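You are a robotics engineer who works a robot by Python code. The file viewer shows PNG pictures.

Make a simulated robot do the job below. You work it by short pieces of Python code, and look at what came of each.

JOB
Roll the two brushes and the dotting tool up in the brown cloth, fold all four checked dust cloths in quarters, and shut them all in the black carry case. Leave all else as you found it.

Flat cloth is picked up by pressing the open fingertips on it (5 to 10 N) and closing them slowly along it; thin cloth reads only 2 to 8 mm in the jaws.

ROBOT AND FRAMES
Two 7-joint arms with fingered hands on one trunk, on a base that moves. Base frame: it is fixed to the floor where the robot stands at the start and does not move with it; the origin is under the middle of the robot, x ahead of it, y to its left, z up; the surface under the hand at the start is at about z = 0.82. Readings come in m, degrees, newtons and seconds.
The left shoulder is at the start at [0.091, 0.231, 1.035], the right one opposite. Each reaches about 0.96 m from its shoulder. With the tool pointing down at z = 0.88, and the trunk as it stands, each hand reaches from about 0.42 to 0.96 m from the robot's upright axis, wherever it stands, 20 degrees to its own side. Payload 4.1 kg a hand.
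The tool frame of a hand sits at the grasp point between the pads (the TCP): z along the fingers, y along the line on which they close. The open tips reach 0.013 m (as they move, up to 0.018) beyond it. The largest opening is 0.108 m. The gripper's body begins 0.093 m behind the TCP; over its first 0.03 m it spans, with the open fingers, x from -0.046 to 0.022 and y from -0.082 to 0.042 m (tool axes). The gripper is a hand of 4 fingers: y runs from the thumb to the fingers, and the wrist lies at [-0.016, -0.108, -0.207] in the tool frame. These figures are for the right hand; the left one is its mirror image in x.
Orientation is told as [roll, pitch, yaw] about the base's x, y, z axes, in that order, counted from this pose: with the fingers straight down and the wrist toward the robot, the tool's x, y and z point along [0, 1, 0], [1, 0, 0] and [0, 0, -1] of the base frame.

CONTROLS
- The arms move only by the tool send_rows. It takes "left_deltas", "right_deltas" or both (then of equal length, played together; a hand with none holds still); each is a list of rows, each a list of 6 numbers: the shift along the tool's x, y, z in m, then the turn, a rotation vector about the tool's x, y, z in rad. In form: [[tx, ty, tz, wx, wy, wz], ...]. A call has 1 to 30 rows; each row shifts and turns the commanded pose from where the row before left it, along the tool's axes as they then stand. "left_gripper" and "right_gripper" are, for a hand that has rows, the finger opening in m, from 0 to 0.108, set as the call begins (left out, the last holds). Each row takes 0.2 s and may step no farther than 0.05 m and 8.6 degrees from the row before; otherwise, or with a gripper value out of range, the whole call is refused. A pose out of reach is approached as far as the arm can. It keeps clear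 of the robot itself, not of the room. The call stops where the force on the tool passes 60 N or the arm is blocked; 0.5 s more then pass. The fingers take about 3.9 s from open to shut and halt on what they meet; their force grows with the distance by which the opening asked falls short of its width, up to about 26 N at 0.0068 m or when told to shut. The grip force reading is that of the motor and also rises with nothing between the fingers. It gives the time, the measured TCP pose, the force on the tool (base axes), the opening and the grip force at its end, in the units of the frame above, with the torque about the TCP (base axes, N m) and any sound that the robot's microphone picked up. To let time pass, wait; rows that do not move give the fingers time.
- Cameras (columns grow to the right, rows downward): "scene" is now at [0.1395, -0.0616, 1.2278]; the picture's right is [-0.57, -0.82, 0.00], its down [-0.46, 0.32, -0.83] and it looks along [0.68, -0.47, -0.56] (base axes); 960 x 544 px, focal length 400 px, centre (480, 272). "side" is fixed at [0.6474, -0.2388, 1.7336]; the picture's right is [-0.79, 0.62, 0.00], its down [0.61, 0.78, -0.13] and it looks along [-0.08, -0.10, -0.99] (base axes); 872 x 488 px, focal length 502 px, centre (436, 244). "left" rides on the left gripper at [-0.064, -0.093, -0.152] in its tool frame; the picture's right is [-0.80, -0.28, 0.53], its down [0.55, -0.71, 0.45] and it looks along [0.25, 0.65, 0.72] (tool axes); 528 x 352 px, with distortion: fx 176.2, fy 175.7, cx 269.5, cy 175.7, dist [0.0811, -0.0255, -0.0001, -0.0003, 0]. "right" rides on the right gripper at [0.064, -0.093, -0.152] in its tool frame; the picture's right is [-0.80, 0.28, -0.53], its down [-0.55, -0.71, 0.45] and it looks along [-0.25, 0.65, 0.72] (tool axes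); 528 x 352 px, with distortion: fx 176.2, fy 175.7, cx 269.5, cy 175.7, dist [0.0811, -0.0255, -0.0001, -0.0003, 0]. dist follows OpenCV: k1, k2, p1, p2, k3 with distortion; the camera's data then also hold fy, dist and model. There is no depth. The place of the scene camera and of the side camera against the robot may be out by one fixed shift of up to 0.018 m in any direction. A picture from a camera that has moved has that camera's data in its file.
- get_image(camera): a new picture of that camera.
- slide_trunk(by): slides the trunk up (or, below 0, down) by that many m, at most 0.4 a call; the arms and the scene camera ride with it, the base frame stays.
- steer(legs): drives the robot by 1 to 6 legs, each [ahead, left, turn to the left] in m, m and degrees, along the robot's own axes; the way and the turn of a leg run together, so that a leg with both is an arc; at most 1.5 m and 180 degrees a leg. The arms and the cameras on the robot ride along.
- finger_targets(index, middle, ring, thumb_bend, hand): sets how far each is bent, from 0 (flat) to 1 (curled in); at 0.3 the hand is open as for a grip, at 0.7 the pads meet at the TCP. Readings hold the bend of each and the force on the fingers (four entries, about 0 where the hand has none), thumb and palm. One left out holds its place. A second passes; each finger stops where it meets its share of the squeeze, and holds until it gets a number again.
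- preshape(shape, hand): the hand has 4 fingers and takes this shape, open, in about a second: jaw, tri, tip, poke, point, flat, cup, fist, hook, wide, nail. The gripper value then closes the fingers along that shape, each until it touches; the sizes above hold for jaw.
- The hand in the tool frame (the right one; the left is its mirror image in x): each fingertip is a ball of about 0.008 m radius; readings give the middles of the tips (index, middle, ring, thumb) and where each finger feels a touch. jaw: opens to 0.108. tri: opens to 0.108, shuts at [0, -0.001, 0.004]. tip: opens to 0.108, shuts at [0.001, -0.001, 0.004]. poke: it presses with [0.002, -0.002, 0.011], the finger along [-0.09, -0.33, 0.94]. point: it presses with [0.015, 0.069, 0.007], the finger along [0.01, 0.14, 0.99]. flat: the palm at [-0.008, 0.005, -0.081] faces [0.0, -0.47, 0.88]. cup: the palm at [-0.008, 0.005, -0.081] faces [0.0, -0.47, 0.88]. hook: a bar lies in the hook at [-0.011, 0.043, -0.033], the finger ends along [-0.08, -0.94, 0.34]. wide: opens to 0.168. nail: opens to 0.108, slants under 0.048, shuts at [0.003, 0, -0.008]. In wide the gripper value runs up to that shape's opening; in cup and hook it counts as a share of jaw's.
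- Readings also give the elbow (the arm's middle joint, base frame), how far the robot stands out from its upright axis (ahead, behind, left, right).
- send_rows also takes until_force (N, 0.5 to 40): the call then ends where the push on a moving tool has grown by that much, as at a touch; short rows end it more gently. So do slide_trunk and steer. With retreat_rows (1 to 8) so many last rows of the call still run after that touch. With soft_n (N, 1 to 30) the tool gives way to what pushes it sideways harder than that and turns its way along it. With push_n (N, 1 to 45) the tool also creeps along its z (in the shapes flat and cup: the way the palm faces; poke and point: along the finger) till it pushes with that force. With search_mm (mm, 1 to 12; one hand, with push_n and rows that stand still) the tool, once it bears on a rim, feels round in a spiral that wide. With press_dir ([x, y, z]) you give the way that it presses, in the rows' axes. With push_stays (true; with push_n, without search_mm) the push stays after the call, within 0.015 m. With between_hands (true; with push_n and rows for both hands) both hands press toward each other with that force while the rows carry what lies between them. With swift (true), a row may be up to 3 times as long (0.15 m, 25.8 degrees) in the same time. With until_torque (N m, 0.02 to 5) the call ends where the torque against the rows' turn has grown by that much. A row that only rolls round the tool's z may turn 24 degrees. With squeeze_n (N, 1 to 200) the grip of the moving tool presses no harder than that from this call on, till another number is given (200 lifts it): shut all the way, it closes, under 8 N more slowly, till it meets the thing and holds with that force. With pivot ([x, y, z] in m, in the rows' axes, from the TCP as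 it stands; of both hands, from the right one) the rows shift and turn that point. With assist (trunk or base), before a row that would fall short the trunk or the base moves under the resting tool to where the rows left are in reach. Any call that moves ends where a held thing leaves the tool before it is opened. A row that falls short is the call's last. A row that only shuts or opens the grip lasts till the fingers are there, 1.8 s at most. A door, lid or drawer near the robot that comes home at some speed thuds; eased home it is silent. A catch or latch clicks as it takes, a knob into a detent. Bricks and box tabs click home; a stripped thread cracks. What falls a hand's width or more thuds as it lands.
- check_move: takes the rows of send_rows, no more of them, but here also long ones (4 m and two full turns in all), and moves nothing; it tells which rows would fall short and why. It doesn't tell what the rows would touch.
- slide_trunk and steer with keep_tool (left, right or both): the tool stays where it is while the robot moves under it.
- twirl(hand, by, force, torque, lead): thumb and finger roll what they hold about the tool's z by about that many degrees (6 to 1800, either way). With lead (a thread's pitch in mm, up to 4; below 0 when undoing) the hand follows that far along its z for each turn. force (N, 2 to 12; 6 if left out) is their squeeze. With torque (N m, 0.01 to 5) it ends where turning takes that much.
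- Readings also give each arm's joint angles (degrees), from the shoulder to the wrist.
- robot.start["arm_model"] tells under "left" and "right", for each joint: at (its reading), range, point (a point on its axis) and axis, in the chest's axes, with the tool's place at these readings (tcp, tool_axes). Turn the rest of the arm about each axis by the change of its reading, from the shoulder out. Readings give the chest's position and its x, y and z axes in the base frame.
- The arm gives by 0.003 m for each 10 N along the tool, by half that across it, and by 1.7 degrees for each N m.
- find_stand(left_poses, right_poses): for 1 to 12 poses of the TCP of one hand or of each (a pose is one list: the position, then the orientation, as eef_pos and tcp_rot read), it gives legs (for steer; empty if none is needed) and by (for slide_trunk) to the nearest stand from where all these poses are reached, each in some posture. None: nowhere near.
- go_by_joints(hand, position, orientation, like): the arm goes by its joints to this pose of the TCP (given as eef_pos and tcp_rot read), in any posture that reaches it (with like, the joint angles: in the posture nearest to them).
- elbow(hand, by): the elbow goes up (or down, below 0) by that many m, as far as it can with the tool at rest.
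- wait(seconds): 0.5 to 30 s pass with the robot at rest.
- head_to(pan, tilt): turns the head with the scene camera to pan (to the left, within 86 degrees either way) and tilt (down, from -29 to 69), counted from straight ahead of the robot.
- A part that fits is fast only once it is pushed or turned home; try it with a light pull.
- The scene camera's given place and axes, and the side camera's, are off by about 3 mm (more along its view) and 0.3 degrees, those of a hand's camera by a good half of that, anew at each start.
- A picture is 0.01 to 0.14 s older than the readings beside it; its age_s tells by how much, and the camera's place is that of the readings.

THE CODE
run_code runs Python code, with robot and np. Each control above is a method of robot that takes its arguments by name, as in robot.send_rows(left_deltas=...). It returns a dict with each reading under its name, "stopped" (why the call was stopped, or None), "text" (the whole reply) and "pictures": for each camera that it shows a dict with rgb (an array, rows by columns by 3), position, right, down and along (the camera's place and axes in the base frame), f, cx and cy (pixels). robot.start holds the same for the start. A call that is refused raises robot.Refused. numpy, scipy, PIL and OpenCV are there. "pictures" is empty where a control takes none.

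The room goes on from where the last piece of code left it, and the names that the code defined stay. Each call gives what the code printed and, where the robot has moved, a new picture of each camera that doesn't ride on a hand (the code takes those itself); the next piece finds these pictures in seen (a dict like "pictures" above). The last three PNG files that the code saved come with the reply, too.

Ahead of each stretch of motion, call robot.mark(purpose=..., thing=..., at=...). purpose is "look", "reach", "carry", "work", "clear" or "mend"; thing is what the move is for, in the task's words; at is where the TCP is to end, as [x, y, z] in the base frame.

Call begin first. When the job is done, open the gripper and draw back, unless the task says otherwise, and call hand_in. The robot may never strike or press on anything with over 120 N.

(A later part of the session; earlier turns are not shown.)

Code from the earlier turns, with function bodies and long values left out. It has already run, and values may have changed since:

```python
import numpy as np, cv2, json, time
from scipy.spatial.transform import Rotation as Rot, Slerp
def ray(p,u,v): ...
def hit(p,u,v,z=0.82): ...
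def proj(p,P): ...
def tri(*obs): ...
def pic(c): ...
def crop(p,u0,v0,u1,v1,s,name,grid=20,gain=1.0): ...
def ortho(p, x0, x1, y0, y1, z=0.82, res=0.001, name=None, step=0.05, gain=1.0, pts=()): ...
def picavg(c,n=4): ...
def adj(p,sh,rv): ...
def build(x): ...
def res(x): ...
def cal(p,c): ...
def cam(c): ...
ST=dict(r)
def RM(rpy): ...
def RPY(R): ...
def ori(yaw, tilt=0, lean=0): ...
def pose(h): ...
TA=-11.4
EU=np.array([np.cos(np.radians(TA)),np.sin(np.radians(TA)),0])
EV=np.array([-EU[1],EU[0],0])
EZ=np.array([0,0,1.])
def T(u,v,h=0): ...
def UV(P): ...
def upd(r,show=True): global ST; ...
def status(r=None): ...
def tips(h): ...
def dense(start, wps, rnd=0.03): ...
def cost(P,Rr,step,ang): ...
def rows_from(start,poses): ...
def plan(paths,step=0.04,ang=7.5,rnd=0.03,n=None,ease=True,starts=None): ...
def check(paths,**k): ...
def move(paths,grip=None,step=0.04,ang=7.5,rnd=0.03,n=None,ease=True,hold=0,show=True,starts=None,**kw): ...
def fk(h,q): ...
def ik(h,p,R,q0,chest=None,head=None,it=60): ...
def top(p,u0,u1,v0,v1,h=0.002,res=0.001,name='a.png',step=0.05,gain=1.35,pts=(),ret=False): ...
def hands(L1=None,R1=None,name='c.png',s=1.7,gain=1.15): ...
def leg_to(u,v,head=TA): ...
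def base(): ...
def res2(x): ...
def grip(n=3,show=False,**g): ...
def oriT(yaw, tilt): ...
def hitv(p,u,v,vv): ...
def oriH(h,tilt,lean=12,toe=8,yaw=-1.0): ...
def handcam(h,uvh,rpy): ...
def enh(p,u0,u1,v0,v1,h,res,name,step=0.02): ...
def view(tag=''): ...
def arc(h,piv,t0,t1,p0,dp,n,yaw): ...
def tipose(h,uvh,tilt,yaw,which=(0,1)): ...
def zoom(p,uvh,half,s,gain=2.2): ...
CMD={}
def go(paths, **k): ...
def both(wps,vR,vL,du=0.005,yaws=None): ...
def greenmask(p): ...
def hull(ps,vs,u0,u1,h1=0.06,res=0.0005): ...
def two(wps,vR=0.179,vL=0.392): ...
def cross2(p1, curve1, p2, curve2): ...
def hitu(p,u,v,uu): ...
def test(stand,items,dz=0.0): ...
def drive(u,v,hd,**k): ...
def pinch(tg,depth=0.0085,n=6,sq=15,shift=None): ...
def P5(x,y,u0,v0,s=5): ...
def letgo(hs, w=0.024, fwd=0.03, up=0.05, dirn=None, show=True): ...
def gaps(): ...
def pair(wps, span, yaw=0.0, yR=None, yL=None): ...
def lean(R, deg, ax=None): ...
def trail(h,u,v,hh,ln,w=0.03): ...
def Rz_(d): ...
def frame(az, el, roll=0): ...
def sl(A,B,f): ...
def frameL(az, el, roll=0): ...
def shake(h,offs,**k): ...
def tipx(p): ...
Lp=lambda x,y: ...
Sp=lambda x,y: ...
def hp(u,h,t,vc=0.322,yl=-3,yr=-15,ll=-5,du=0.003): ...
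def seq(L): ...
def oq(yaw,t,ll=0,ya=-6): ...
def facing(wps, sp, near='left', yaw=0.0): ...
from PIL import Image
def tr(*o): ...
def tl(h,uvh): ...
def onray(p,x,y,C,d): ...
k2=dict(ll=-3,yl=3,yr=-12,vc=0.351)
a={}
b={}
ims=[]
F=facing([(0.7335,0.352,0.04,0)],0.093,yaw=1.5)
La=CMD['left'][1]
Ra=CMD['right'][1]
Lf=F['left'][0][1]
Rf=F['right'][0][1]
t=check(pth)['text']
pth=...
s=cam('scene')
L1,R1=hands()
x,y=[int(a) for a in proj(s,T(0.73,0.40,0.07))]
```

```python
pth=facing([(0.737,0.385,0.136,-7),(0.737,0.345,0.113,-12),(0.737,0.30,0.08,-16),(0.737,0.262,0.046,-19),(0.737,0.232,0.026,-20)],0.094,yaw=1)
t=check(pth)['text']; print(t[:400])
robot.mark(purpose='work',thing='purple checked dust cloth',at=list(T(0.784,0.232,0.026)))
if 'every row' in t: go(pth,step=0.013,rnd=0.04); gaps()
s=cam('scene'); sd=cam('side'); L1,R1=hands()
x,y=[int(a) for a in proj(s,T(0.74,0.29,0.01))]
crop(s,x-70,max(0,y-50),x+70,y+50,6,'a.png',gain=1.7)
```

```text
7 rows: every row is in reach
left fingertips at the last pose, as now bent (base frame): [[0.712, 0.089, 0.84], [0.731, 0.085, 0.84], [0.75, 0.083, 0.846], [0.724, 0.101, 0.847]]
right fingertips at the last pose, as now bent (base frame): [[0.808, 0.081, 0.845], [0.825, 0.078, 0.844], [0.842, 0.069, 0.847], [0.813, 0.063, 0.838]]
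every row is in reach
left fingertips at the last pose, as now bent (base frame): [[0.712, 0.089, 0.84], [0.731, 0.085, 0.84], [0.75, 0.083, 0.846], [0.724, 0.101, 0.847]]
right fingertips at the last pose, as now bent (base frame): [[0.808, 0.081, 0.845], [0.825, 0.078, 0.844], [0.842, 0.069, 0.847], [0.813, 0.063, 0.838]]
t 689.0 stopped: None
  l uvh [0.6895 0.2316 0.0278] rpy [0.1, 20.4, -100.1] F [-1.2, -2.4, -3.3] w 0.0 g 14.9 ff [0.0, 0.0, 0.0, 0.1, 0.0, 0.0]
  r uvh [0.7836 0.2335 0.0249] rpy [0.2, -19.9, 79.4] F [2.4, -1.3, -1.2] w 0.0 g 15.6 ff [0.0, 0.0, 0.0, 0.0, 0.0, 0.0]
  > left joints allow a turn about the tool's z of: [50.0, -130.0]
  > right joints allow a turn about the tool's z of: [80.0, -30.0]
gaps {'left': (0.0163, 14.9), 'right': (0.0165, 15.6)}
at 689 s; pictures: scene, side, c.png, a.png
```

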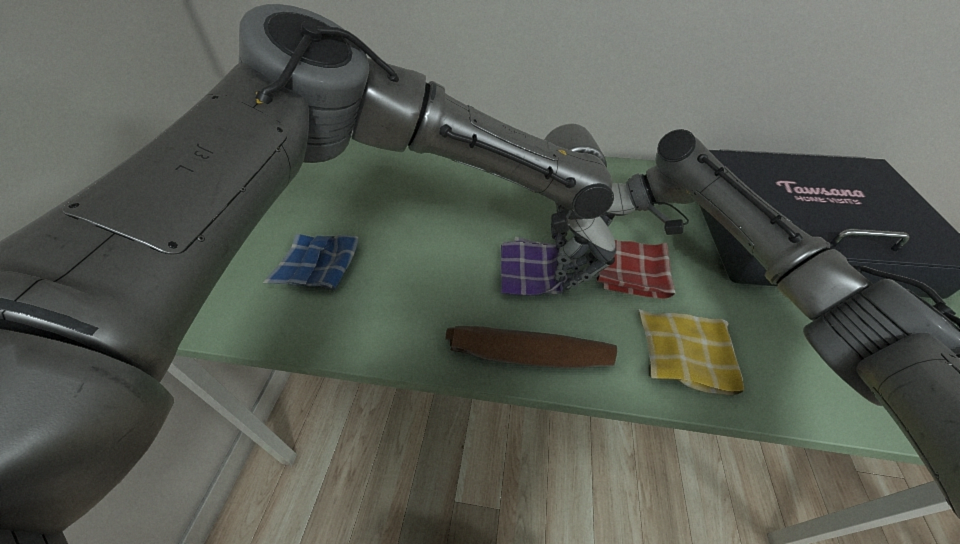

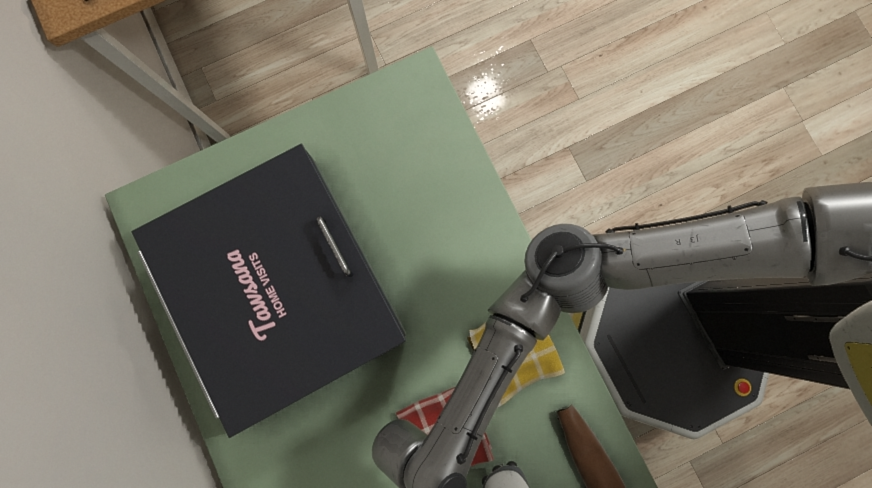

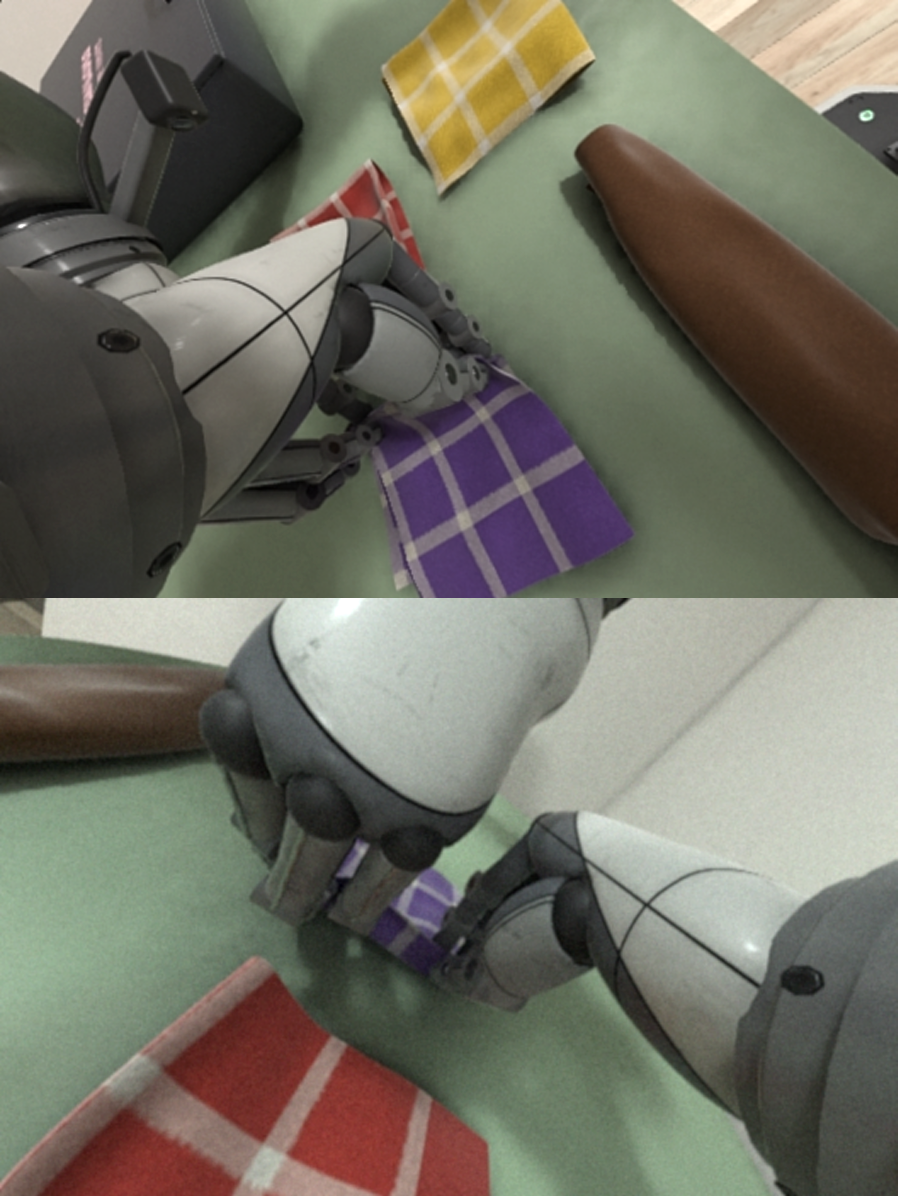

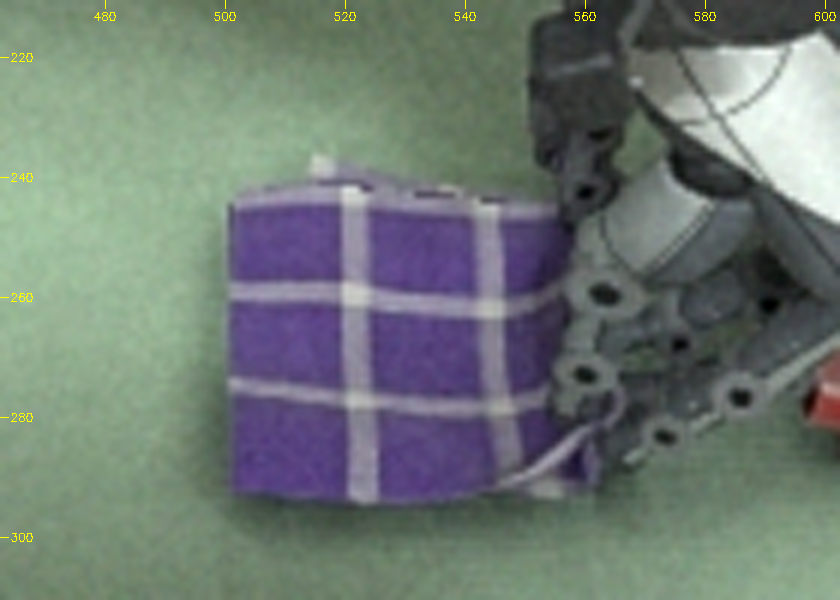

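```python
robot.mark(purpose='clear',thing='purple checked dust cloth',at=list(T(0.79,0.225,0.09)))
a={};b={}
for h in ('left','right'):
    p,R=CMD[h]; a[h]=[(p+EZ*0.001,R)]
    b[h]=[(p-EV*0.008+EZ*0.022,R),(p-EV*0.004+EZ*0.06+EU*(0.0 if h=='left' else 0.008),lean(R,8))]
go(a,n=5,ease=False,grip={'left':0.026,'right':0.026},show=False)
go(b,step=0.015,rnd=0.015)
s=cam('scene'); sd=cam('side'); L1,R1=hands()
Image.fromarray(np.hstack([zoom(s,(0.735,0.29,0.01),50,6,1.7),zoom(s,(0.685,0.70,0.01),55,600/110,1.9)])).save('a.png')
print({k:v for k,v in ST.items() if not k.startswith(('left','right')) and k not in('text','pictures')})
```

```text
t 692.6 stopped: None
  l uvh [0.6894 0.2281 0.088 ] rpy [0.4, 12.2, -100.1] F [-1.5, -2.1, -4.1] w 0.0257 g 0.0 ff [0.0, 0.0, 0.0, 0.0, 0.0, 0.0]
  r uvh [0.7915 0.2296 0.085 ] rpy [0.1, -12.0, 79.5] F [2.2, 0.2, -2.2] w 0.0285 g 0.1 ff [0.0, 0.0, 0.0, 0.0, 0.1, 0.1]
  > left joints allow a turn about the tool's z of: [60.0, -140.0]
  > right joints allow a turn about the tool's z of: [80.0, -40.0]
{'stopped': None, 'time': 692.6, 'trunk travel left (down, up)': [-0.699, 0.241], 'robot x, y, heading': [0.1266, 0.2806, -11.0], 'stands out': [0.79, 0.29, 0.34, 0.46], 'chest position': [0.1342, 0.2785, 1.1913], 'chest axes': [[0.9808, -0.1949, -0.0053], [0.195, 0.9808, 0.0006], [0.0051, -0.0017, 1.0]], 'head pan, tilt': [7.9, 48.0], 'stopped in row 9 (right hand)': 'the held thing left the tool; the commanded pose is now the measured one', 'stopped in row 3 (right hand)': 'the held thing left the tool; the commanded pose is now the measured one'}
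at 693 s; pictures: scene, side, c.png, a.png
```

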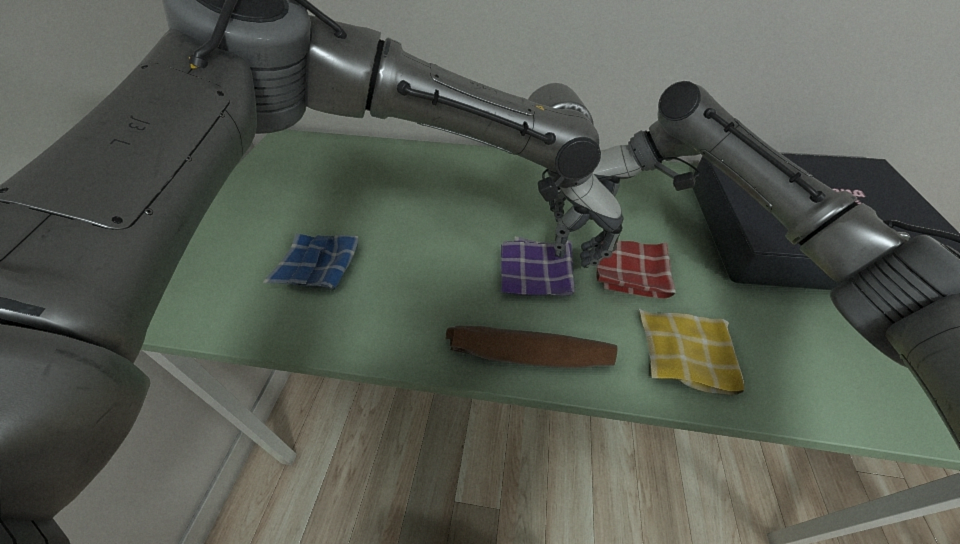

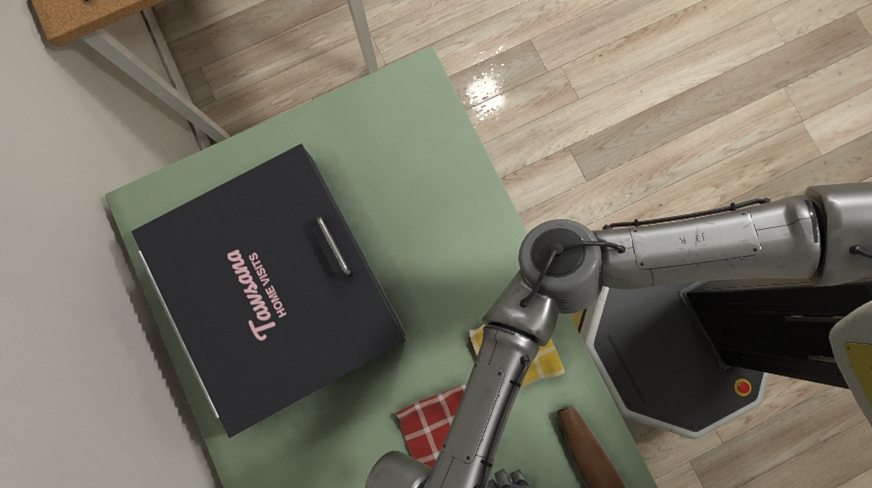

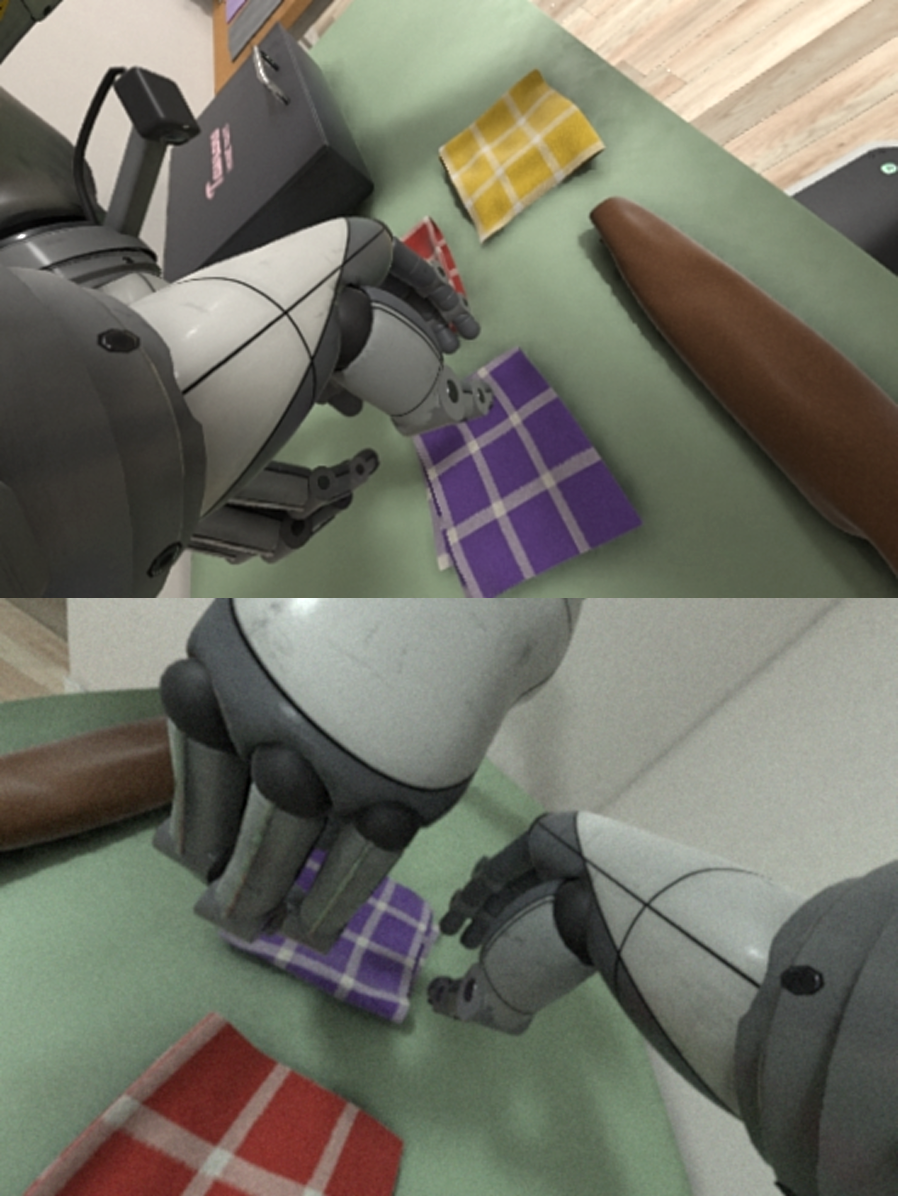

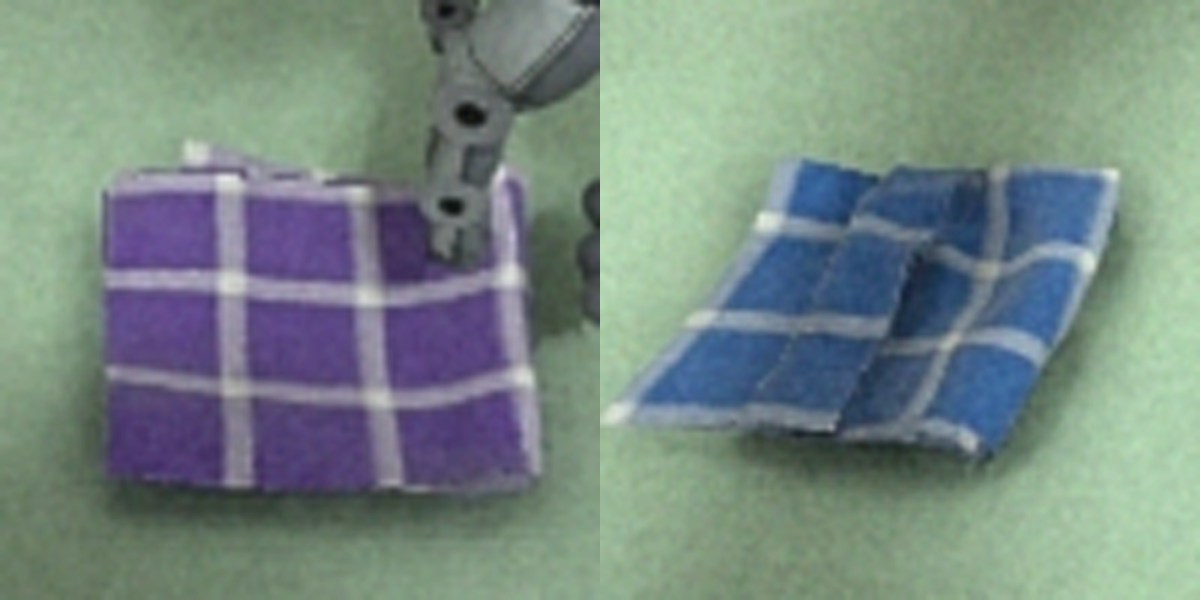

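```python
def fitems(u,v,h,t,sp=0.093,yaw=0):
    F=facing([(u,v,h,t)],sp,yaw=yaw); return [(k,F[k][0][0],F[k][0][1]) for k in F]
G={}
G['handle']=[('right',T(0.778,-0.262,0.117),ori(TA+2,-20)),('right',T(0.906,-0.26,0.326),ori(TA+2,0))]
G['fork']=[('left',T(0.87,-0.12,0.31),ori(TA-10,-70)),('left',T(1.095,-0.11,0.385),ori(TA-10,-35))]
G['packR']=fitems(0.845,-0.38,0.035,-3,yaw=2)+fitems(0.845,-0.24,0.24,0,yaw=2)
G['packL']=fitems(0.845,-0.245,0.035,-18,yaw=2)+fitems(0.845,-0.13,0.24,0,yaw=2)+fitems(0.845,-0.135,0.045,3,yaw=2)
G['rollin']=[('left',T(0.975,-0.15,0.025),ori(TA+2,-15)),('right',T(0.982,-0.36,0.025),ori(TA+2,-15))]
G['red']=fitems(0.755,0.055,0.01,0)
G['yel']=fitems(0.578,-0.012,0.01,0)+fitems(0.578,-0.012,0.2,0)
G['pur']=fitems(0.735,0.235,0.01,0)
G['blue2']=fitems(0.735,0.40,0.01,0)
G['roll']=[('left',T(0.555,0.391,0.01),ori(TA)),('right',T(0.555,0.18,0.01),ori(TA))]
Q0={'left':[[70,45,-60,80,50,-40,20],[60,30,-40,70,90,-50,-40]],'right':[[70,45,-60,80,50,-40,20],[60,30,-40,70,90,-50,-40]]}
def ev(stand,items,dz=0.0):
    ch=T(stand[0],stand[1])*[1,1,0]+[0,0,ST['chest position'][2]+dz]+0.008*EU
    out=[]
    for h,P,R in items:
        q,e,m,el=ik(h,P,R,Q0[h][0],ch,TA+stand[2],it=70)
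        out.append(m if e<0.003 else -1000*e)
    return min(out)
import time; t0=time.time()
for stand in ((0.12,-0.1,0),(0.18,-0.1,0),(0.12,0.0,-10),(0.18,0.0,-10),(0.18,0.0,0),(0.18,0.08,-15),(0.2,-0.15,5)):
    print(stand,{k:int(ev(stand,v)) for k,v in G.items()})
print(time.time()-t0)
print(ST['left_joint angles'],ST['right_joint angles'])
```

```text
(0.12, -0.1, 0) {'handle': 21, 'fork': 34, 'packR': -18, 'packL': 25, 'rollin': 28, 'red': 33, 'yel': -20, 'pur': -42, 'blue2': -212, 'roll': 13}
(0.18, -0.1, 0) {'handle': 11, 'fork': 37, 'packR': 20, 'packL': 34, 'rollin': 33, 'red': 25, 'yel': -114, 'pur': 10, 'blue2': -161, 'roll': 10}
(0.12, 0.0, -10) {'handle': 27, 'fork': 37, 'packR': -61, 'packL': -47, 'rollin': 29, 'red': 30, 'yel': -48, 'pur': -23, 'blue2': -150, 'roll': 8}
(0.18, 0.0, -10) {'handle': 17, 'fork': 36, 'packR': -13, 'packL': 24, 'rollin': 33, 'red': 18, 'yel': -138, 'pur': 14, 'blue2': -224, 'roll': 5}
(0.18, 0.0, 0) {'handle': 10, 'fork': 30, 'packR': -38, 'packL': 16, 'rollin': 21, 'red': 26, 'yel': -66, 'pur': 24, 'blue2': -57, 'roll': 2}
(0.18, 0.08, -15) {'handle': 22, 'fork': 32, 'packR': -52, 'packL': -36, 'rollin': 28, 'red': 18, 'yel': -97, 'pur': 11, 'blue2': -170, 'roll': -55}
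(0.2, -0.15, 5) {'handle': 7, 'fork': 33, 'packR': 23, 'packL': 36, 'rollin': 34, 'red': 26, 'yel': -115, 'pur': 11, 'blue2': -185, 'roll': 7}
6.047180414199829
[95.2, 29.3, -95.5, 91.9, 103.7, -44.1, -13.6] [61.4, 34.9, -44.3, 72.6, 103.1, -69.9, -54.4]
at 693 s; pictures: none, as the robot has not moved
```

```python
def ev2(stand,items,dz=0.0):
    ch=T(stand[0],stand[1])*[1,1,0]+[0,0,ST['chest position'][2]+dz]+0.008*EU
    out=[]
    for h,P,R in items:
        best=-999
        for q0 in ([70,45,-60,80,50,-40,20],[95,30,-95,92,100,-44,-14],[60,35,-44,72,100,-70,-54]):
            q,e,m,el=ik(h,P,R,q0,ch,TA+stand[2],it=70)
            best=max(best,m if e<0.003 else -1000*e)
        out.append(int(best))
    return out
for stand in ((0.12,-0.1,0),(0.15,-0.13,0),(0.18,-0.12,0),(0.15,-0.2,10)):
    for dz in (-0.08,0,0.1):
        print(stand,dz,{k:ev2(stand,G[k],dz) for k in ('yel','packR','pur')})
```

```text
(0.12, -0.1, 0) -0.08 {'yel': [0, 26, 0, 26], 'packR': [9, 25, 41, 22], 'pur': [39, -22]}
(0.12, -0.1, 0) 0 {'yel': [6, 31, -17, 24], 'packR': [-18, 22, 44, 28], 'pur': [43, -42]}
(0.12, -0.1, 0) 0.1 {'yel': [17, 42, 0, 26], 'packR': [-48, -28, 42, 34], 'pur': [53, -82]}
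(0.15, -0.13, 0) -0.08 {'yel': [-45, 24, -36, 23], 'packR': [26, 32, 44, 27], 'pur': [36, -16]}
(0.15, -0.13, 0) 0 {'yel': [1, 29, -63, 21], 'packR': [22, 34, 50, 33], 'pur': [40, -38]}
(0.15, -0.13, 0) 0.1 {'yel': [12, 40, -49, 24], 'packR': [9, 30, 49, 39], 'pur': [49, -82]}
(0.18, -0.12, 0) -0.08 {'yel': [-90, 18, -78, 17], 'packR': [28, 34, 46, 30], 'pur': [30, 11]}
(0.18, -0.12, 0) 0 {'yel': [-22, 24, -108, 15], 'packR': [24, 37, 51, 36], 'pur': [33, 2]}
(0.18, -0.12, 0) 0.1 {'yel': [9, 34, -95, 18], 'packR': [16, 39, 51, 42], 'pur': [42, -36]}
(0.15, -0.2, 10) -0.08 {'yel': [2, 24, 3, 23], 'packR': [21, 40, 39, 33], 'pur': [37, -25]}
(0.15, -0.2, 10) 0 {'yel': [7, 30, 0, 21], 'packR': [16, 43, 44, 39], 'pur': [41, -45]}
(0.15, -0.2, 10) 0.1 {'yel': [17, 40, 2, 24], 'packR': [-5, 45, 42, 46], 'pur': [43, -71]}
at 693 s; pictures: none, as the robot has not moved
```

```python
def fit2(u,v,h,t,near='left',sp=0.093,yaw=0):
    F=facing([(u,v,h,t)],sp,near=near,yaw=yaw); return [(k,F[k][0][0],F[k][0][1]) for k in F]
for near in ('left','right'):
    print(near,'pick',ev2((0.069,0.3,0.3),fit2(0.685,0.645,0.01,0,near)),ev2((0.069,0.3,0.3),fit2(0.685,0.645,0.01,0,near,yaw=-4)))
    for st in ((0.09,-0.07,0),(0.18,-0.12,0)):
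        print(near,st,ev2(st,fit2(0.635,-0.13,0.16,0,near)+fit2(0.635,-0.29,0.026,-20,near)+fit2(0.635,-0.28,0.01,0,near)))
for st in ((0.09,-0.07,0),(0.10,-0.10,0),(0.07,-0.03,0)):
    print(st,{k:ev2(st,G[k]) for k in ('handle','fork','yel')})
top(s,0.58,0.80,0.60,0.82,h=0.008,res=0.0003,name='a.png',step=0.02,gain=1.9)
```

```text
left pick [45, -48] [47, -38]
left (0.09, -0.07, 0) [21, 33, 28, 46, 39, 40]
left (0.18, -0.12, 0) [2, 16, 33, 26, 25, 20]
right pick [40, 14] [38, 14]
right (0.09, -0.07, 0) [40, 14, 23, 29, 35, 21]
right (0.18, -0.12, 0) [18, 0, 36, 10, 39, 5]
(0.09, -0.07, 0) {'handle': [26, 48], 'fork': [37, -31], 'yel': [11, 34, 4, 27]}
(0.1, -0.1, 0) {'handle': [25, 47], 'fork': [40, 18], 'yel': [9, 35, 1, 28]}
(0.07, -0.03, 0) {'handle': [30, 49], 'fork': [34, -63], 'yel': [16, 35, 9, 28]}
at 693 s; pictures: a.png
```

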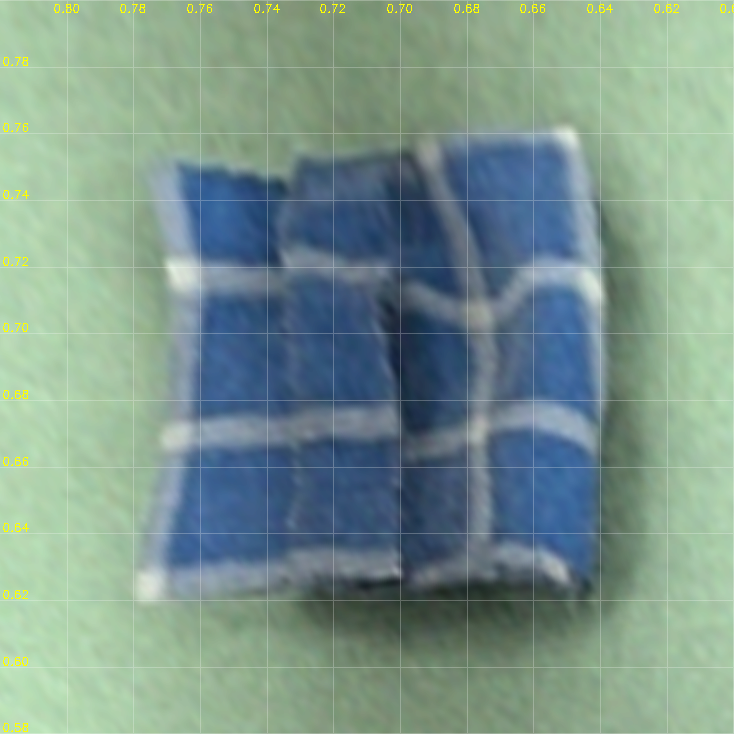

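```python
F=facing([(0.683,0.642,0.06,0)],0.092,near='right',yaw=0)
La=CMD['left'][1]; Ra=CMD['right'][1]; Lf=F['left'][0][1]; Rf=F['right'][0][1]
pth={'left':[(T(0.695,0.42,0.105),sl(La,Lf,0.5)),(T(0.728,0.60,0.10),Lf),F['left'][0]],
     'right':[(T(0.76,0.26,0.105),sl(Ra,Rf,0.5)),(T(0.645,0.43,0.10),Rf),F['right'][0]]}
t=check(pth)['text']; print(t[:300].split('\n')[0])
robot.mark(purpose='mend',thing='blue checked dust cloth',at=list(T(0.729,0.642,0.01)))
if 'every row' in t: go(pth,grip={'left':0.04,'right':0.04},step=0.035,rnd=0.07)
print(UV(ST['left_elbow']),UV(ST['right_elbow']))
s=cam('scene'); L1,R1=hands()
ims=[]
for p,g in ((L1,1.5),(R1,1.3)):
    top(p,0.58,0.80,0.58,0.80,h=0.012,res=0.0004,name='a.png',step=0.02,gain=g); ims.append(np.array(Image.open('a.png')))
Image.fromarray(np.hstack(ims)).save('a.png')
```

```text
17 rows: every row is in reach
left fingertips at the last pose, as now bent (base frame): [[0.828, 0.466, 0.877], [0.845, 0.463, 0.877], [0.863, 0.459, 0.881], [0.845, 0.507, 0.878]]
right fingertips at the last pose, as now bent (base frame): [[0.747, 0.526, 0.876], [0.764, 0.522, 0.876], [0.782, 0.519, 0.88], [0.747, 0.482, 0.877]]
every row is in reach
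t 697.5 stopped: None
  l uvh [0.7262 0.6437 0.0646] rpy [0.5, 0.3, -101.0] F [-1.0, -2.4, -3.9] w 0.0387 g 0.0 ff [0.0, 0.1, 0.0, 0.1, 0.0, 0.0]
  r uvh [0.637  0.6432 0.0589] rpy [-0.1, 0.1, 78.8] F [1.3, 0.5, -0.4] w 0.0409 g 0.1 ff [0.0, 0.0, 0.1, 0.0, 0.1, 0.0]
  > left joints allow a turn about the tool's z of: [110.0, -40.0]
  > right joints allow a turn about the tool's z of: [70.0, -10.0]
[0.4194 0.8191 0.3905] [0.5019 0.2226 0.3015]
at 698 s; pictures: scene, side, c.png, a.png
```

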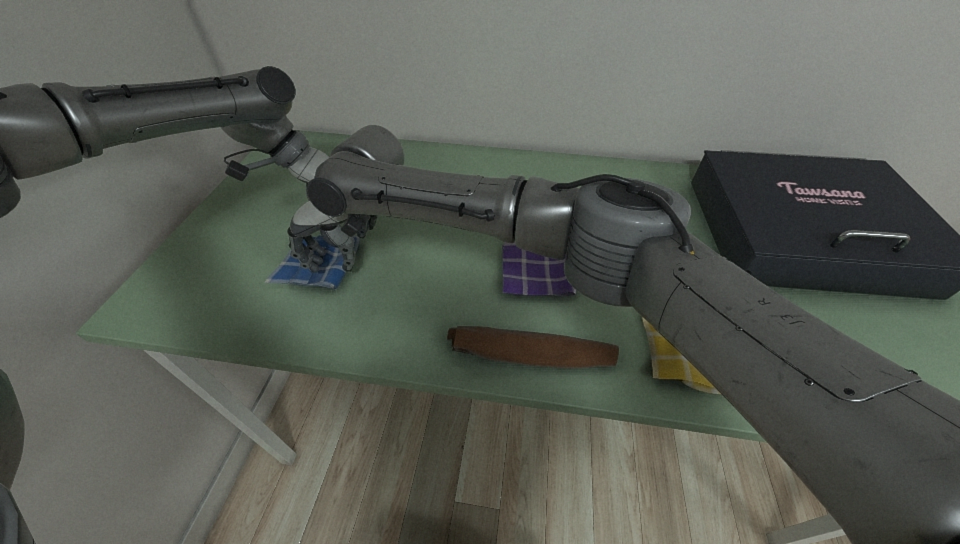

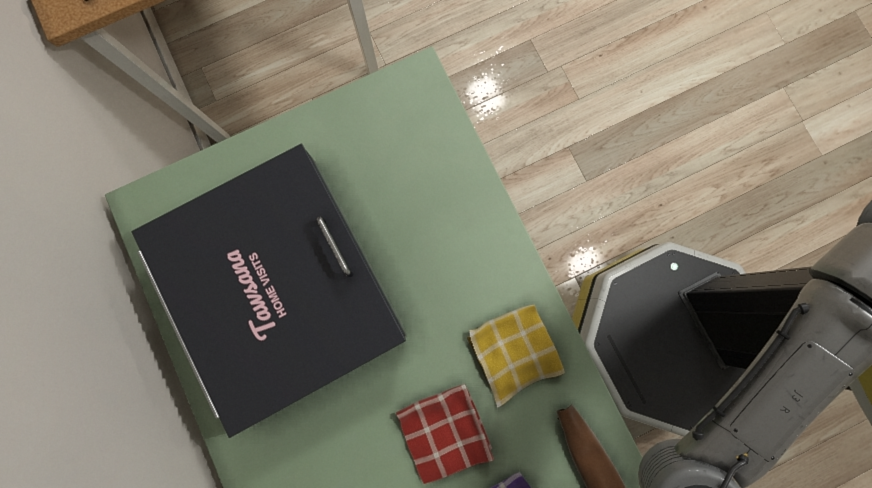

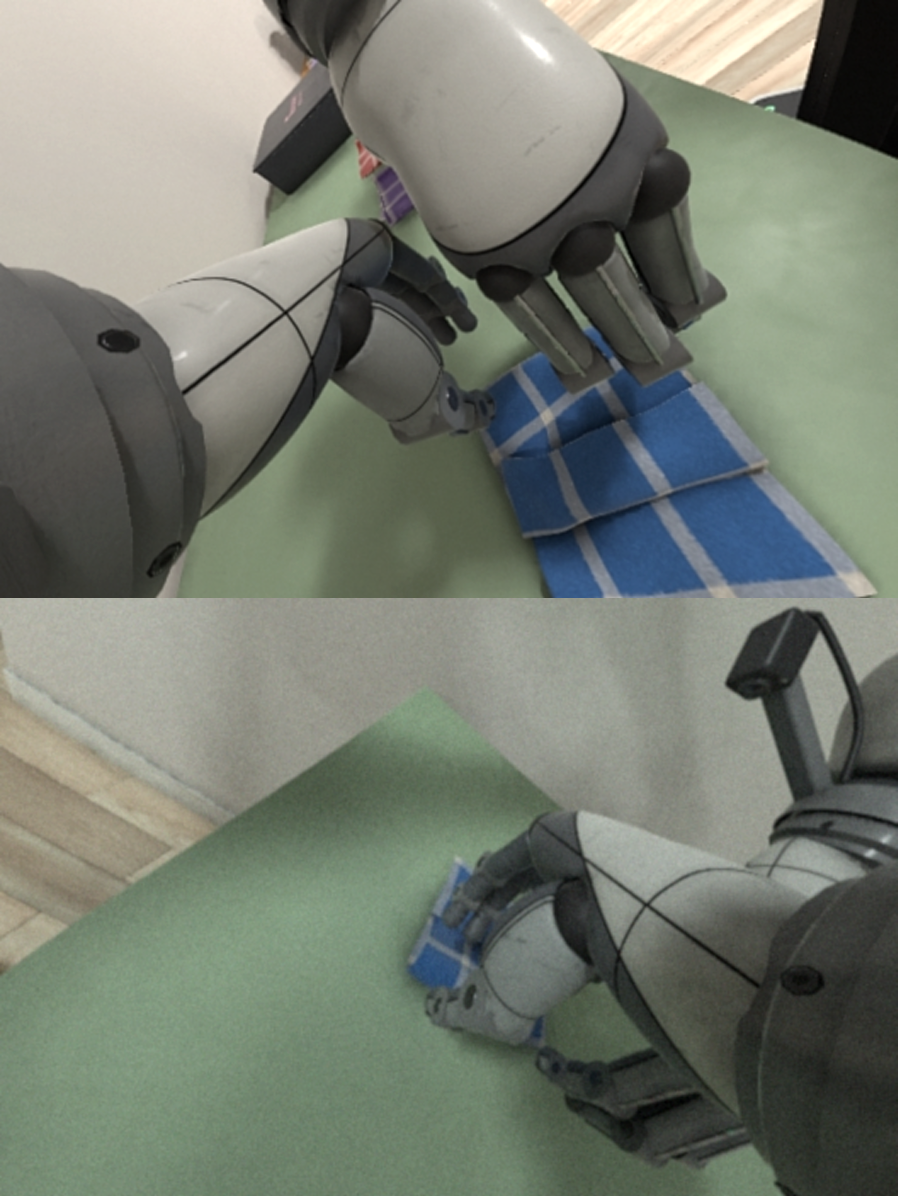

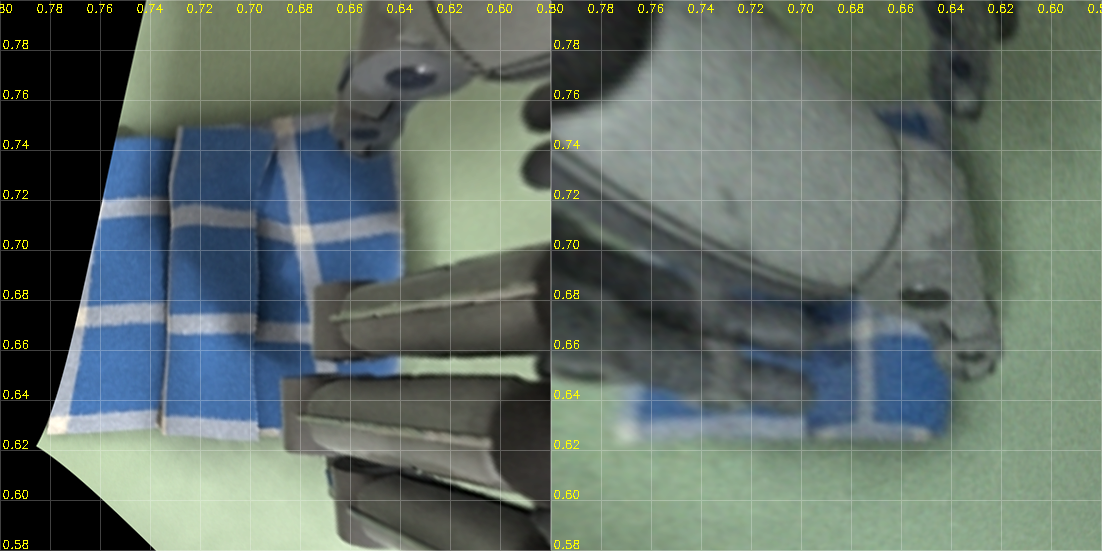

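```python
def pinch2(tg,dep,n=9,sq=15):
    go({h:[(T(u,v,0.022),R)] for h,(u,v,R) in tg.items()},step=0.014,show=False)
    go({h:[(T(u,v,dep[h]),R)] for h,(u,v,R) in tg.items()},step=0.005,ease=False)
    r=go({h:[(T(u,v,dep[h]),R)] for h,(u,v,R) in tg.items()},n=n,ease=False,grip={h:0 for h in tg},squeeze_n=sq)
    g={h:float(np.array(ST[h+'_fingertips'])[:2,1].mean()-np.array(ST[h+'_fingertips'])[3,1]) for h in tg}; print({h:round(x,4) for h,x in g.items()}); return g
g=pinch2({'left':(0.737,0.645,Lf),'right':(0.644,0.6435,Rf)},{'left':0.0075,'right':0.0095})
s=cam('scene'); L1,R1=hands()
Image.fromarray(np.hstack([zoom(s,(0.685,0.68,0.01),55,600/110,1.9),zoom(L1,(0.685,0.68,0.01),100,3,1.3)])).save('a.png')
```

```text
t 699.9 stopped: None
  l uvh [0.7335 0.6462 0.0143] rpy [0.6, 0.4, -100.9] F [-0.9, -1.4, 0.7] w 0.0391 g 0.1 ff [0.0, 0.0, 0.0, 0.0, 0.0, 0.1]
  r uvh [0.6433 0.6462 0.0144] rpy [-0.2, -0.8, 78.8] F [5.3, -0.5, 16.0] w 0.0409 g 0.0 ff [0.0, 0.0, 0.1, 0.0, 0.1, 0.0]
  > left joints allow a turn about the tool's z of: [110.0, -40.0]
  > right joints allow a turn about the tool's z of: [0.0, 0.0]
t 704.2 stopped: None
  l uvh [0.7335 0.6465 0.0156] rpy [0.5, 0.4, -101.0] F [-2.3, -0.8, 2.7] w 0.0 g 15.1 ff [0.1, 0.0, 0.1, 0.0, 0.0, 0.1]
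  r uvh [0.6433 0.6469 0.0146] rpy [-0.2, -0.7, 78.8] F [5.4, 2.3, 14.6] w 0.0102 g 14.7 ff [0.1, 0.0, 0.1, 0.0, 0.0, 0.0]
  > left joints allow a turn about the tool's z of: [110.0, -40.0]
  > right joints allow a turn about the tool's z of: [0.0, 0.0]
{'left': 0.0166, 'right': 0.0161}
at 704 s; pictures: scene, side, c.png, a.png
```

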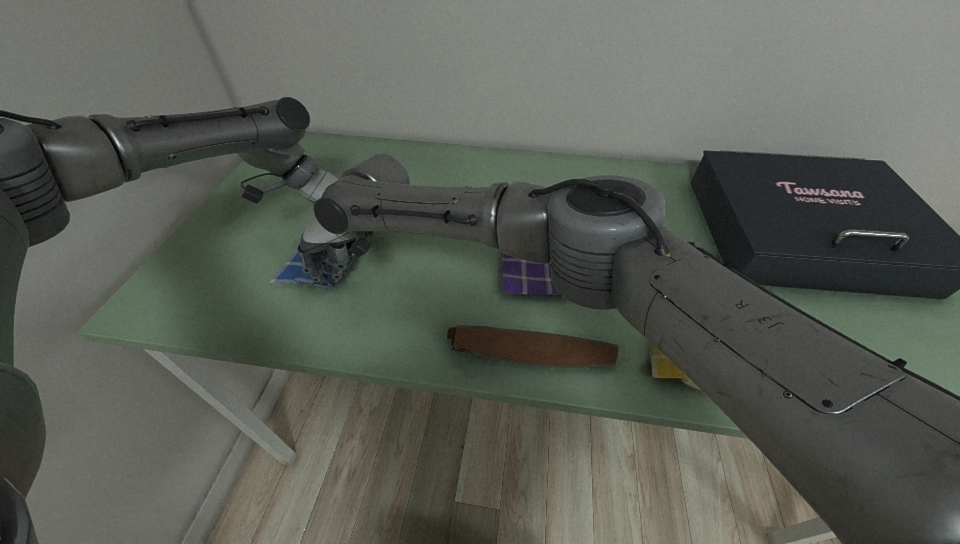

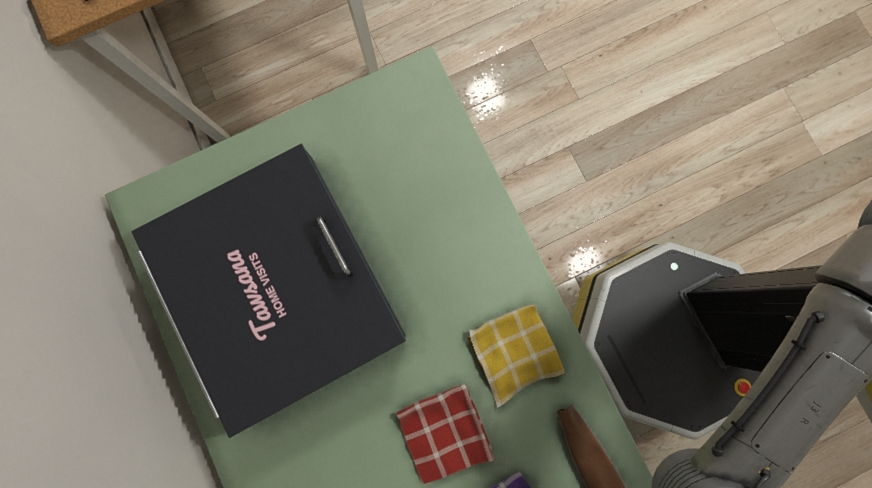

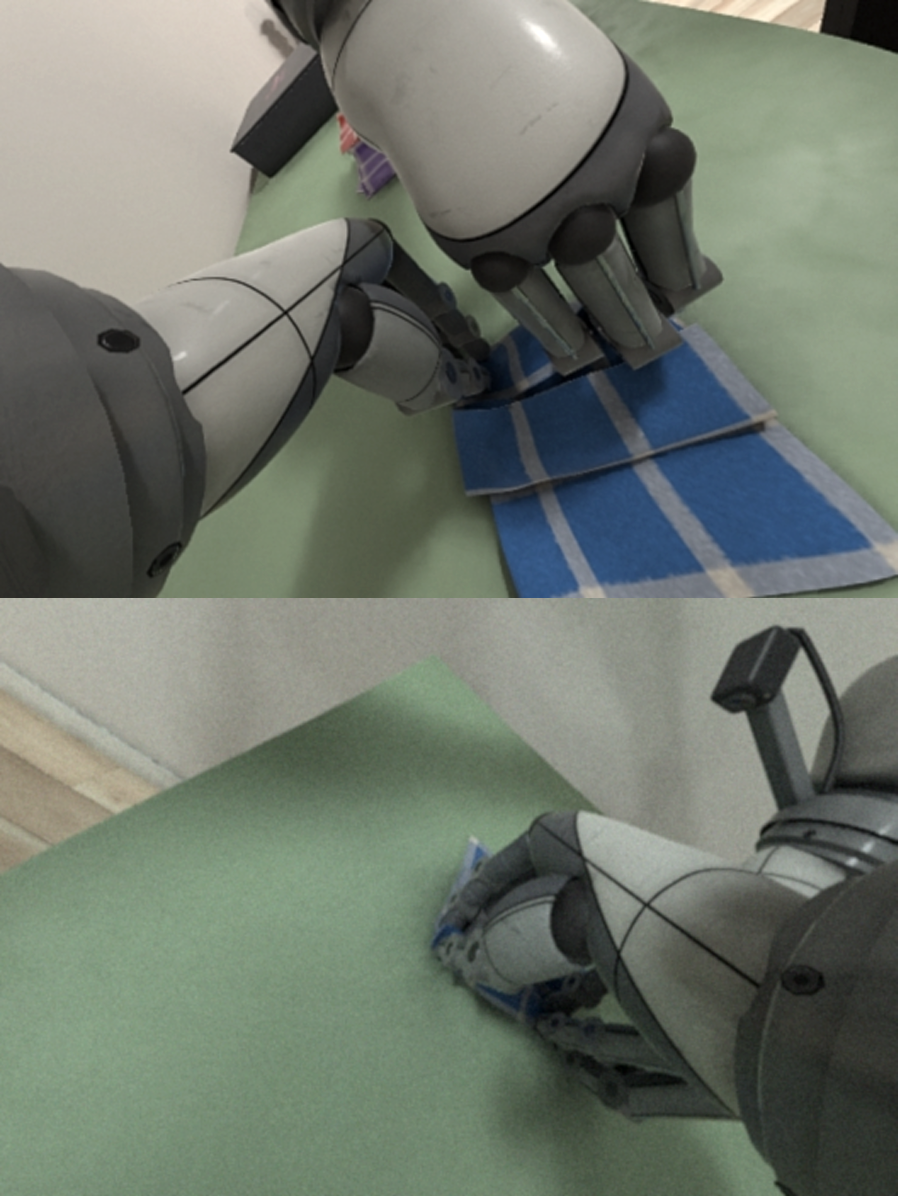

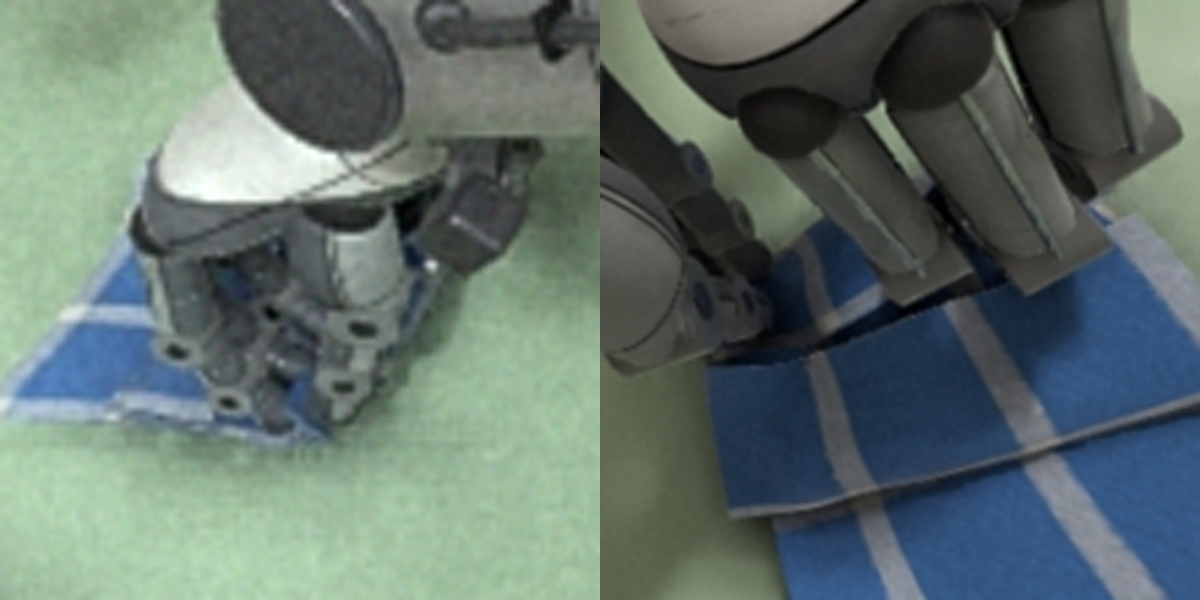

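```python
def fp(wps,sp,near,yaw=0,dl=(0.002,-0.001,-0.003)):
    F=facing(wps,sp,near=near,yaw=yaw); d=dl[0]*EU+dl[1]*EV+dl[2]*EZ
    F['left']=[(p+d,R) for p,R in F['left']]; return F
pth=fp([(0.689,0.645,0.05,0),(0.689,0.635,0.12,0),(0.685,0.56,0.19,0)],0.092,'right')
print(check(pth)['text'][:40])
go(pth,step=0.016,rnd=0.04); gaps()
s=cam('scene'); L1,R1=hands()
x,y=[int(a) for a in proj(s,T(0.685,0.56,0.11))]
crop(s,x-80,max(0,y-70),x+80,y+70,6,'a.png',gain=1.9)
```

```text
7 rows: every row is in reach
left fingertips at the last pose, as now bent (base frame): [[0.821, 0.401, 0.999], [0.84, 0.395, 0.999], [0.858, 0.397, 1.004], [0.833, 0.415, 1.0]]
right fingertips at the last pose, as now bent (base frame): [[0.733, 0.443, 1.001], [0.751, 0.438, 1.001], [0.768, 0.432, 1.004], [0.735, 0.426, 1.004]]
every row is in reach
left fingertips at
t 707.9 stopped: None
  l uvh [0.7295 0.5604 0.1913] rpy [0.2, 0.3, -100.9] F [-2.2, 0.1, -4.9] w 0.0 g 15.0 ff [0.0, 0.0, 0.0, 0.1, 0.0, 0.0]
  r uvh [0.6382 0.5612 0.1886] rpy [-0.1, 0.1, 78.8] F [5.1, 1.0, -1.9] w 0.0074 g 14.8 ff [0.0, 0.0, 0.1, 0.0, 0.1, 0.0]
  > left joints allow a turn about the tool's z of: [110.0, -80.0]
  > right joints allow a turn about the tool's z of: [110.0, -50.0]
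gaps {'left': (0.0157, 15.0), 'right': (0.0137, 14.8)}
at 709 s; pictures: scene, side, c.png, a.png
```

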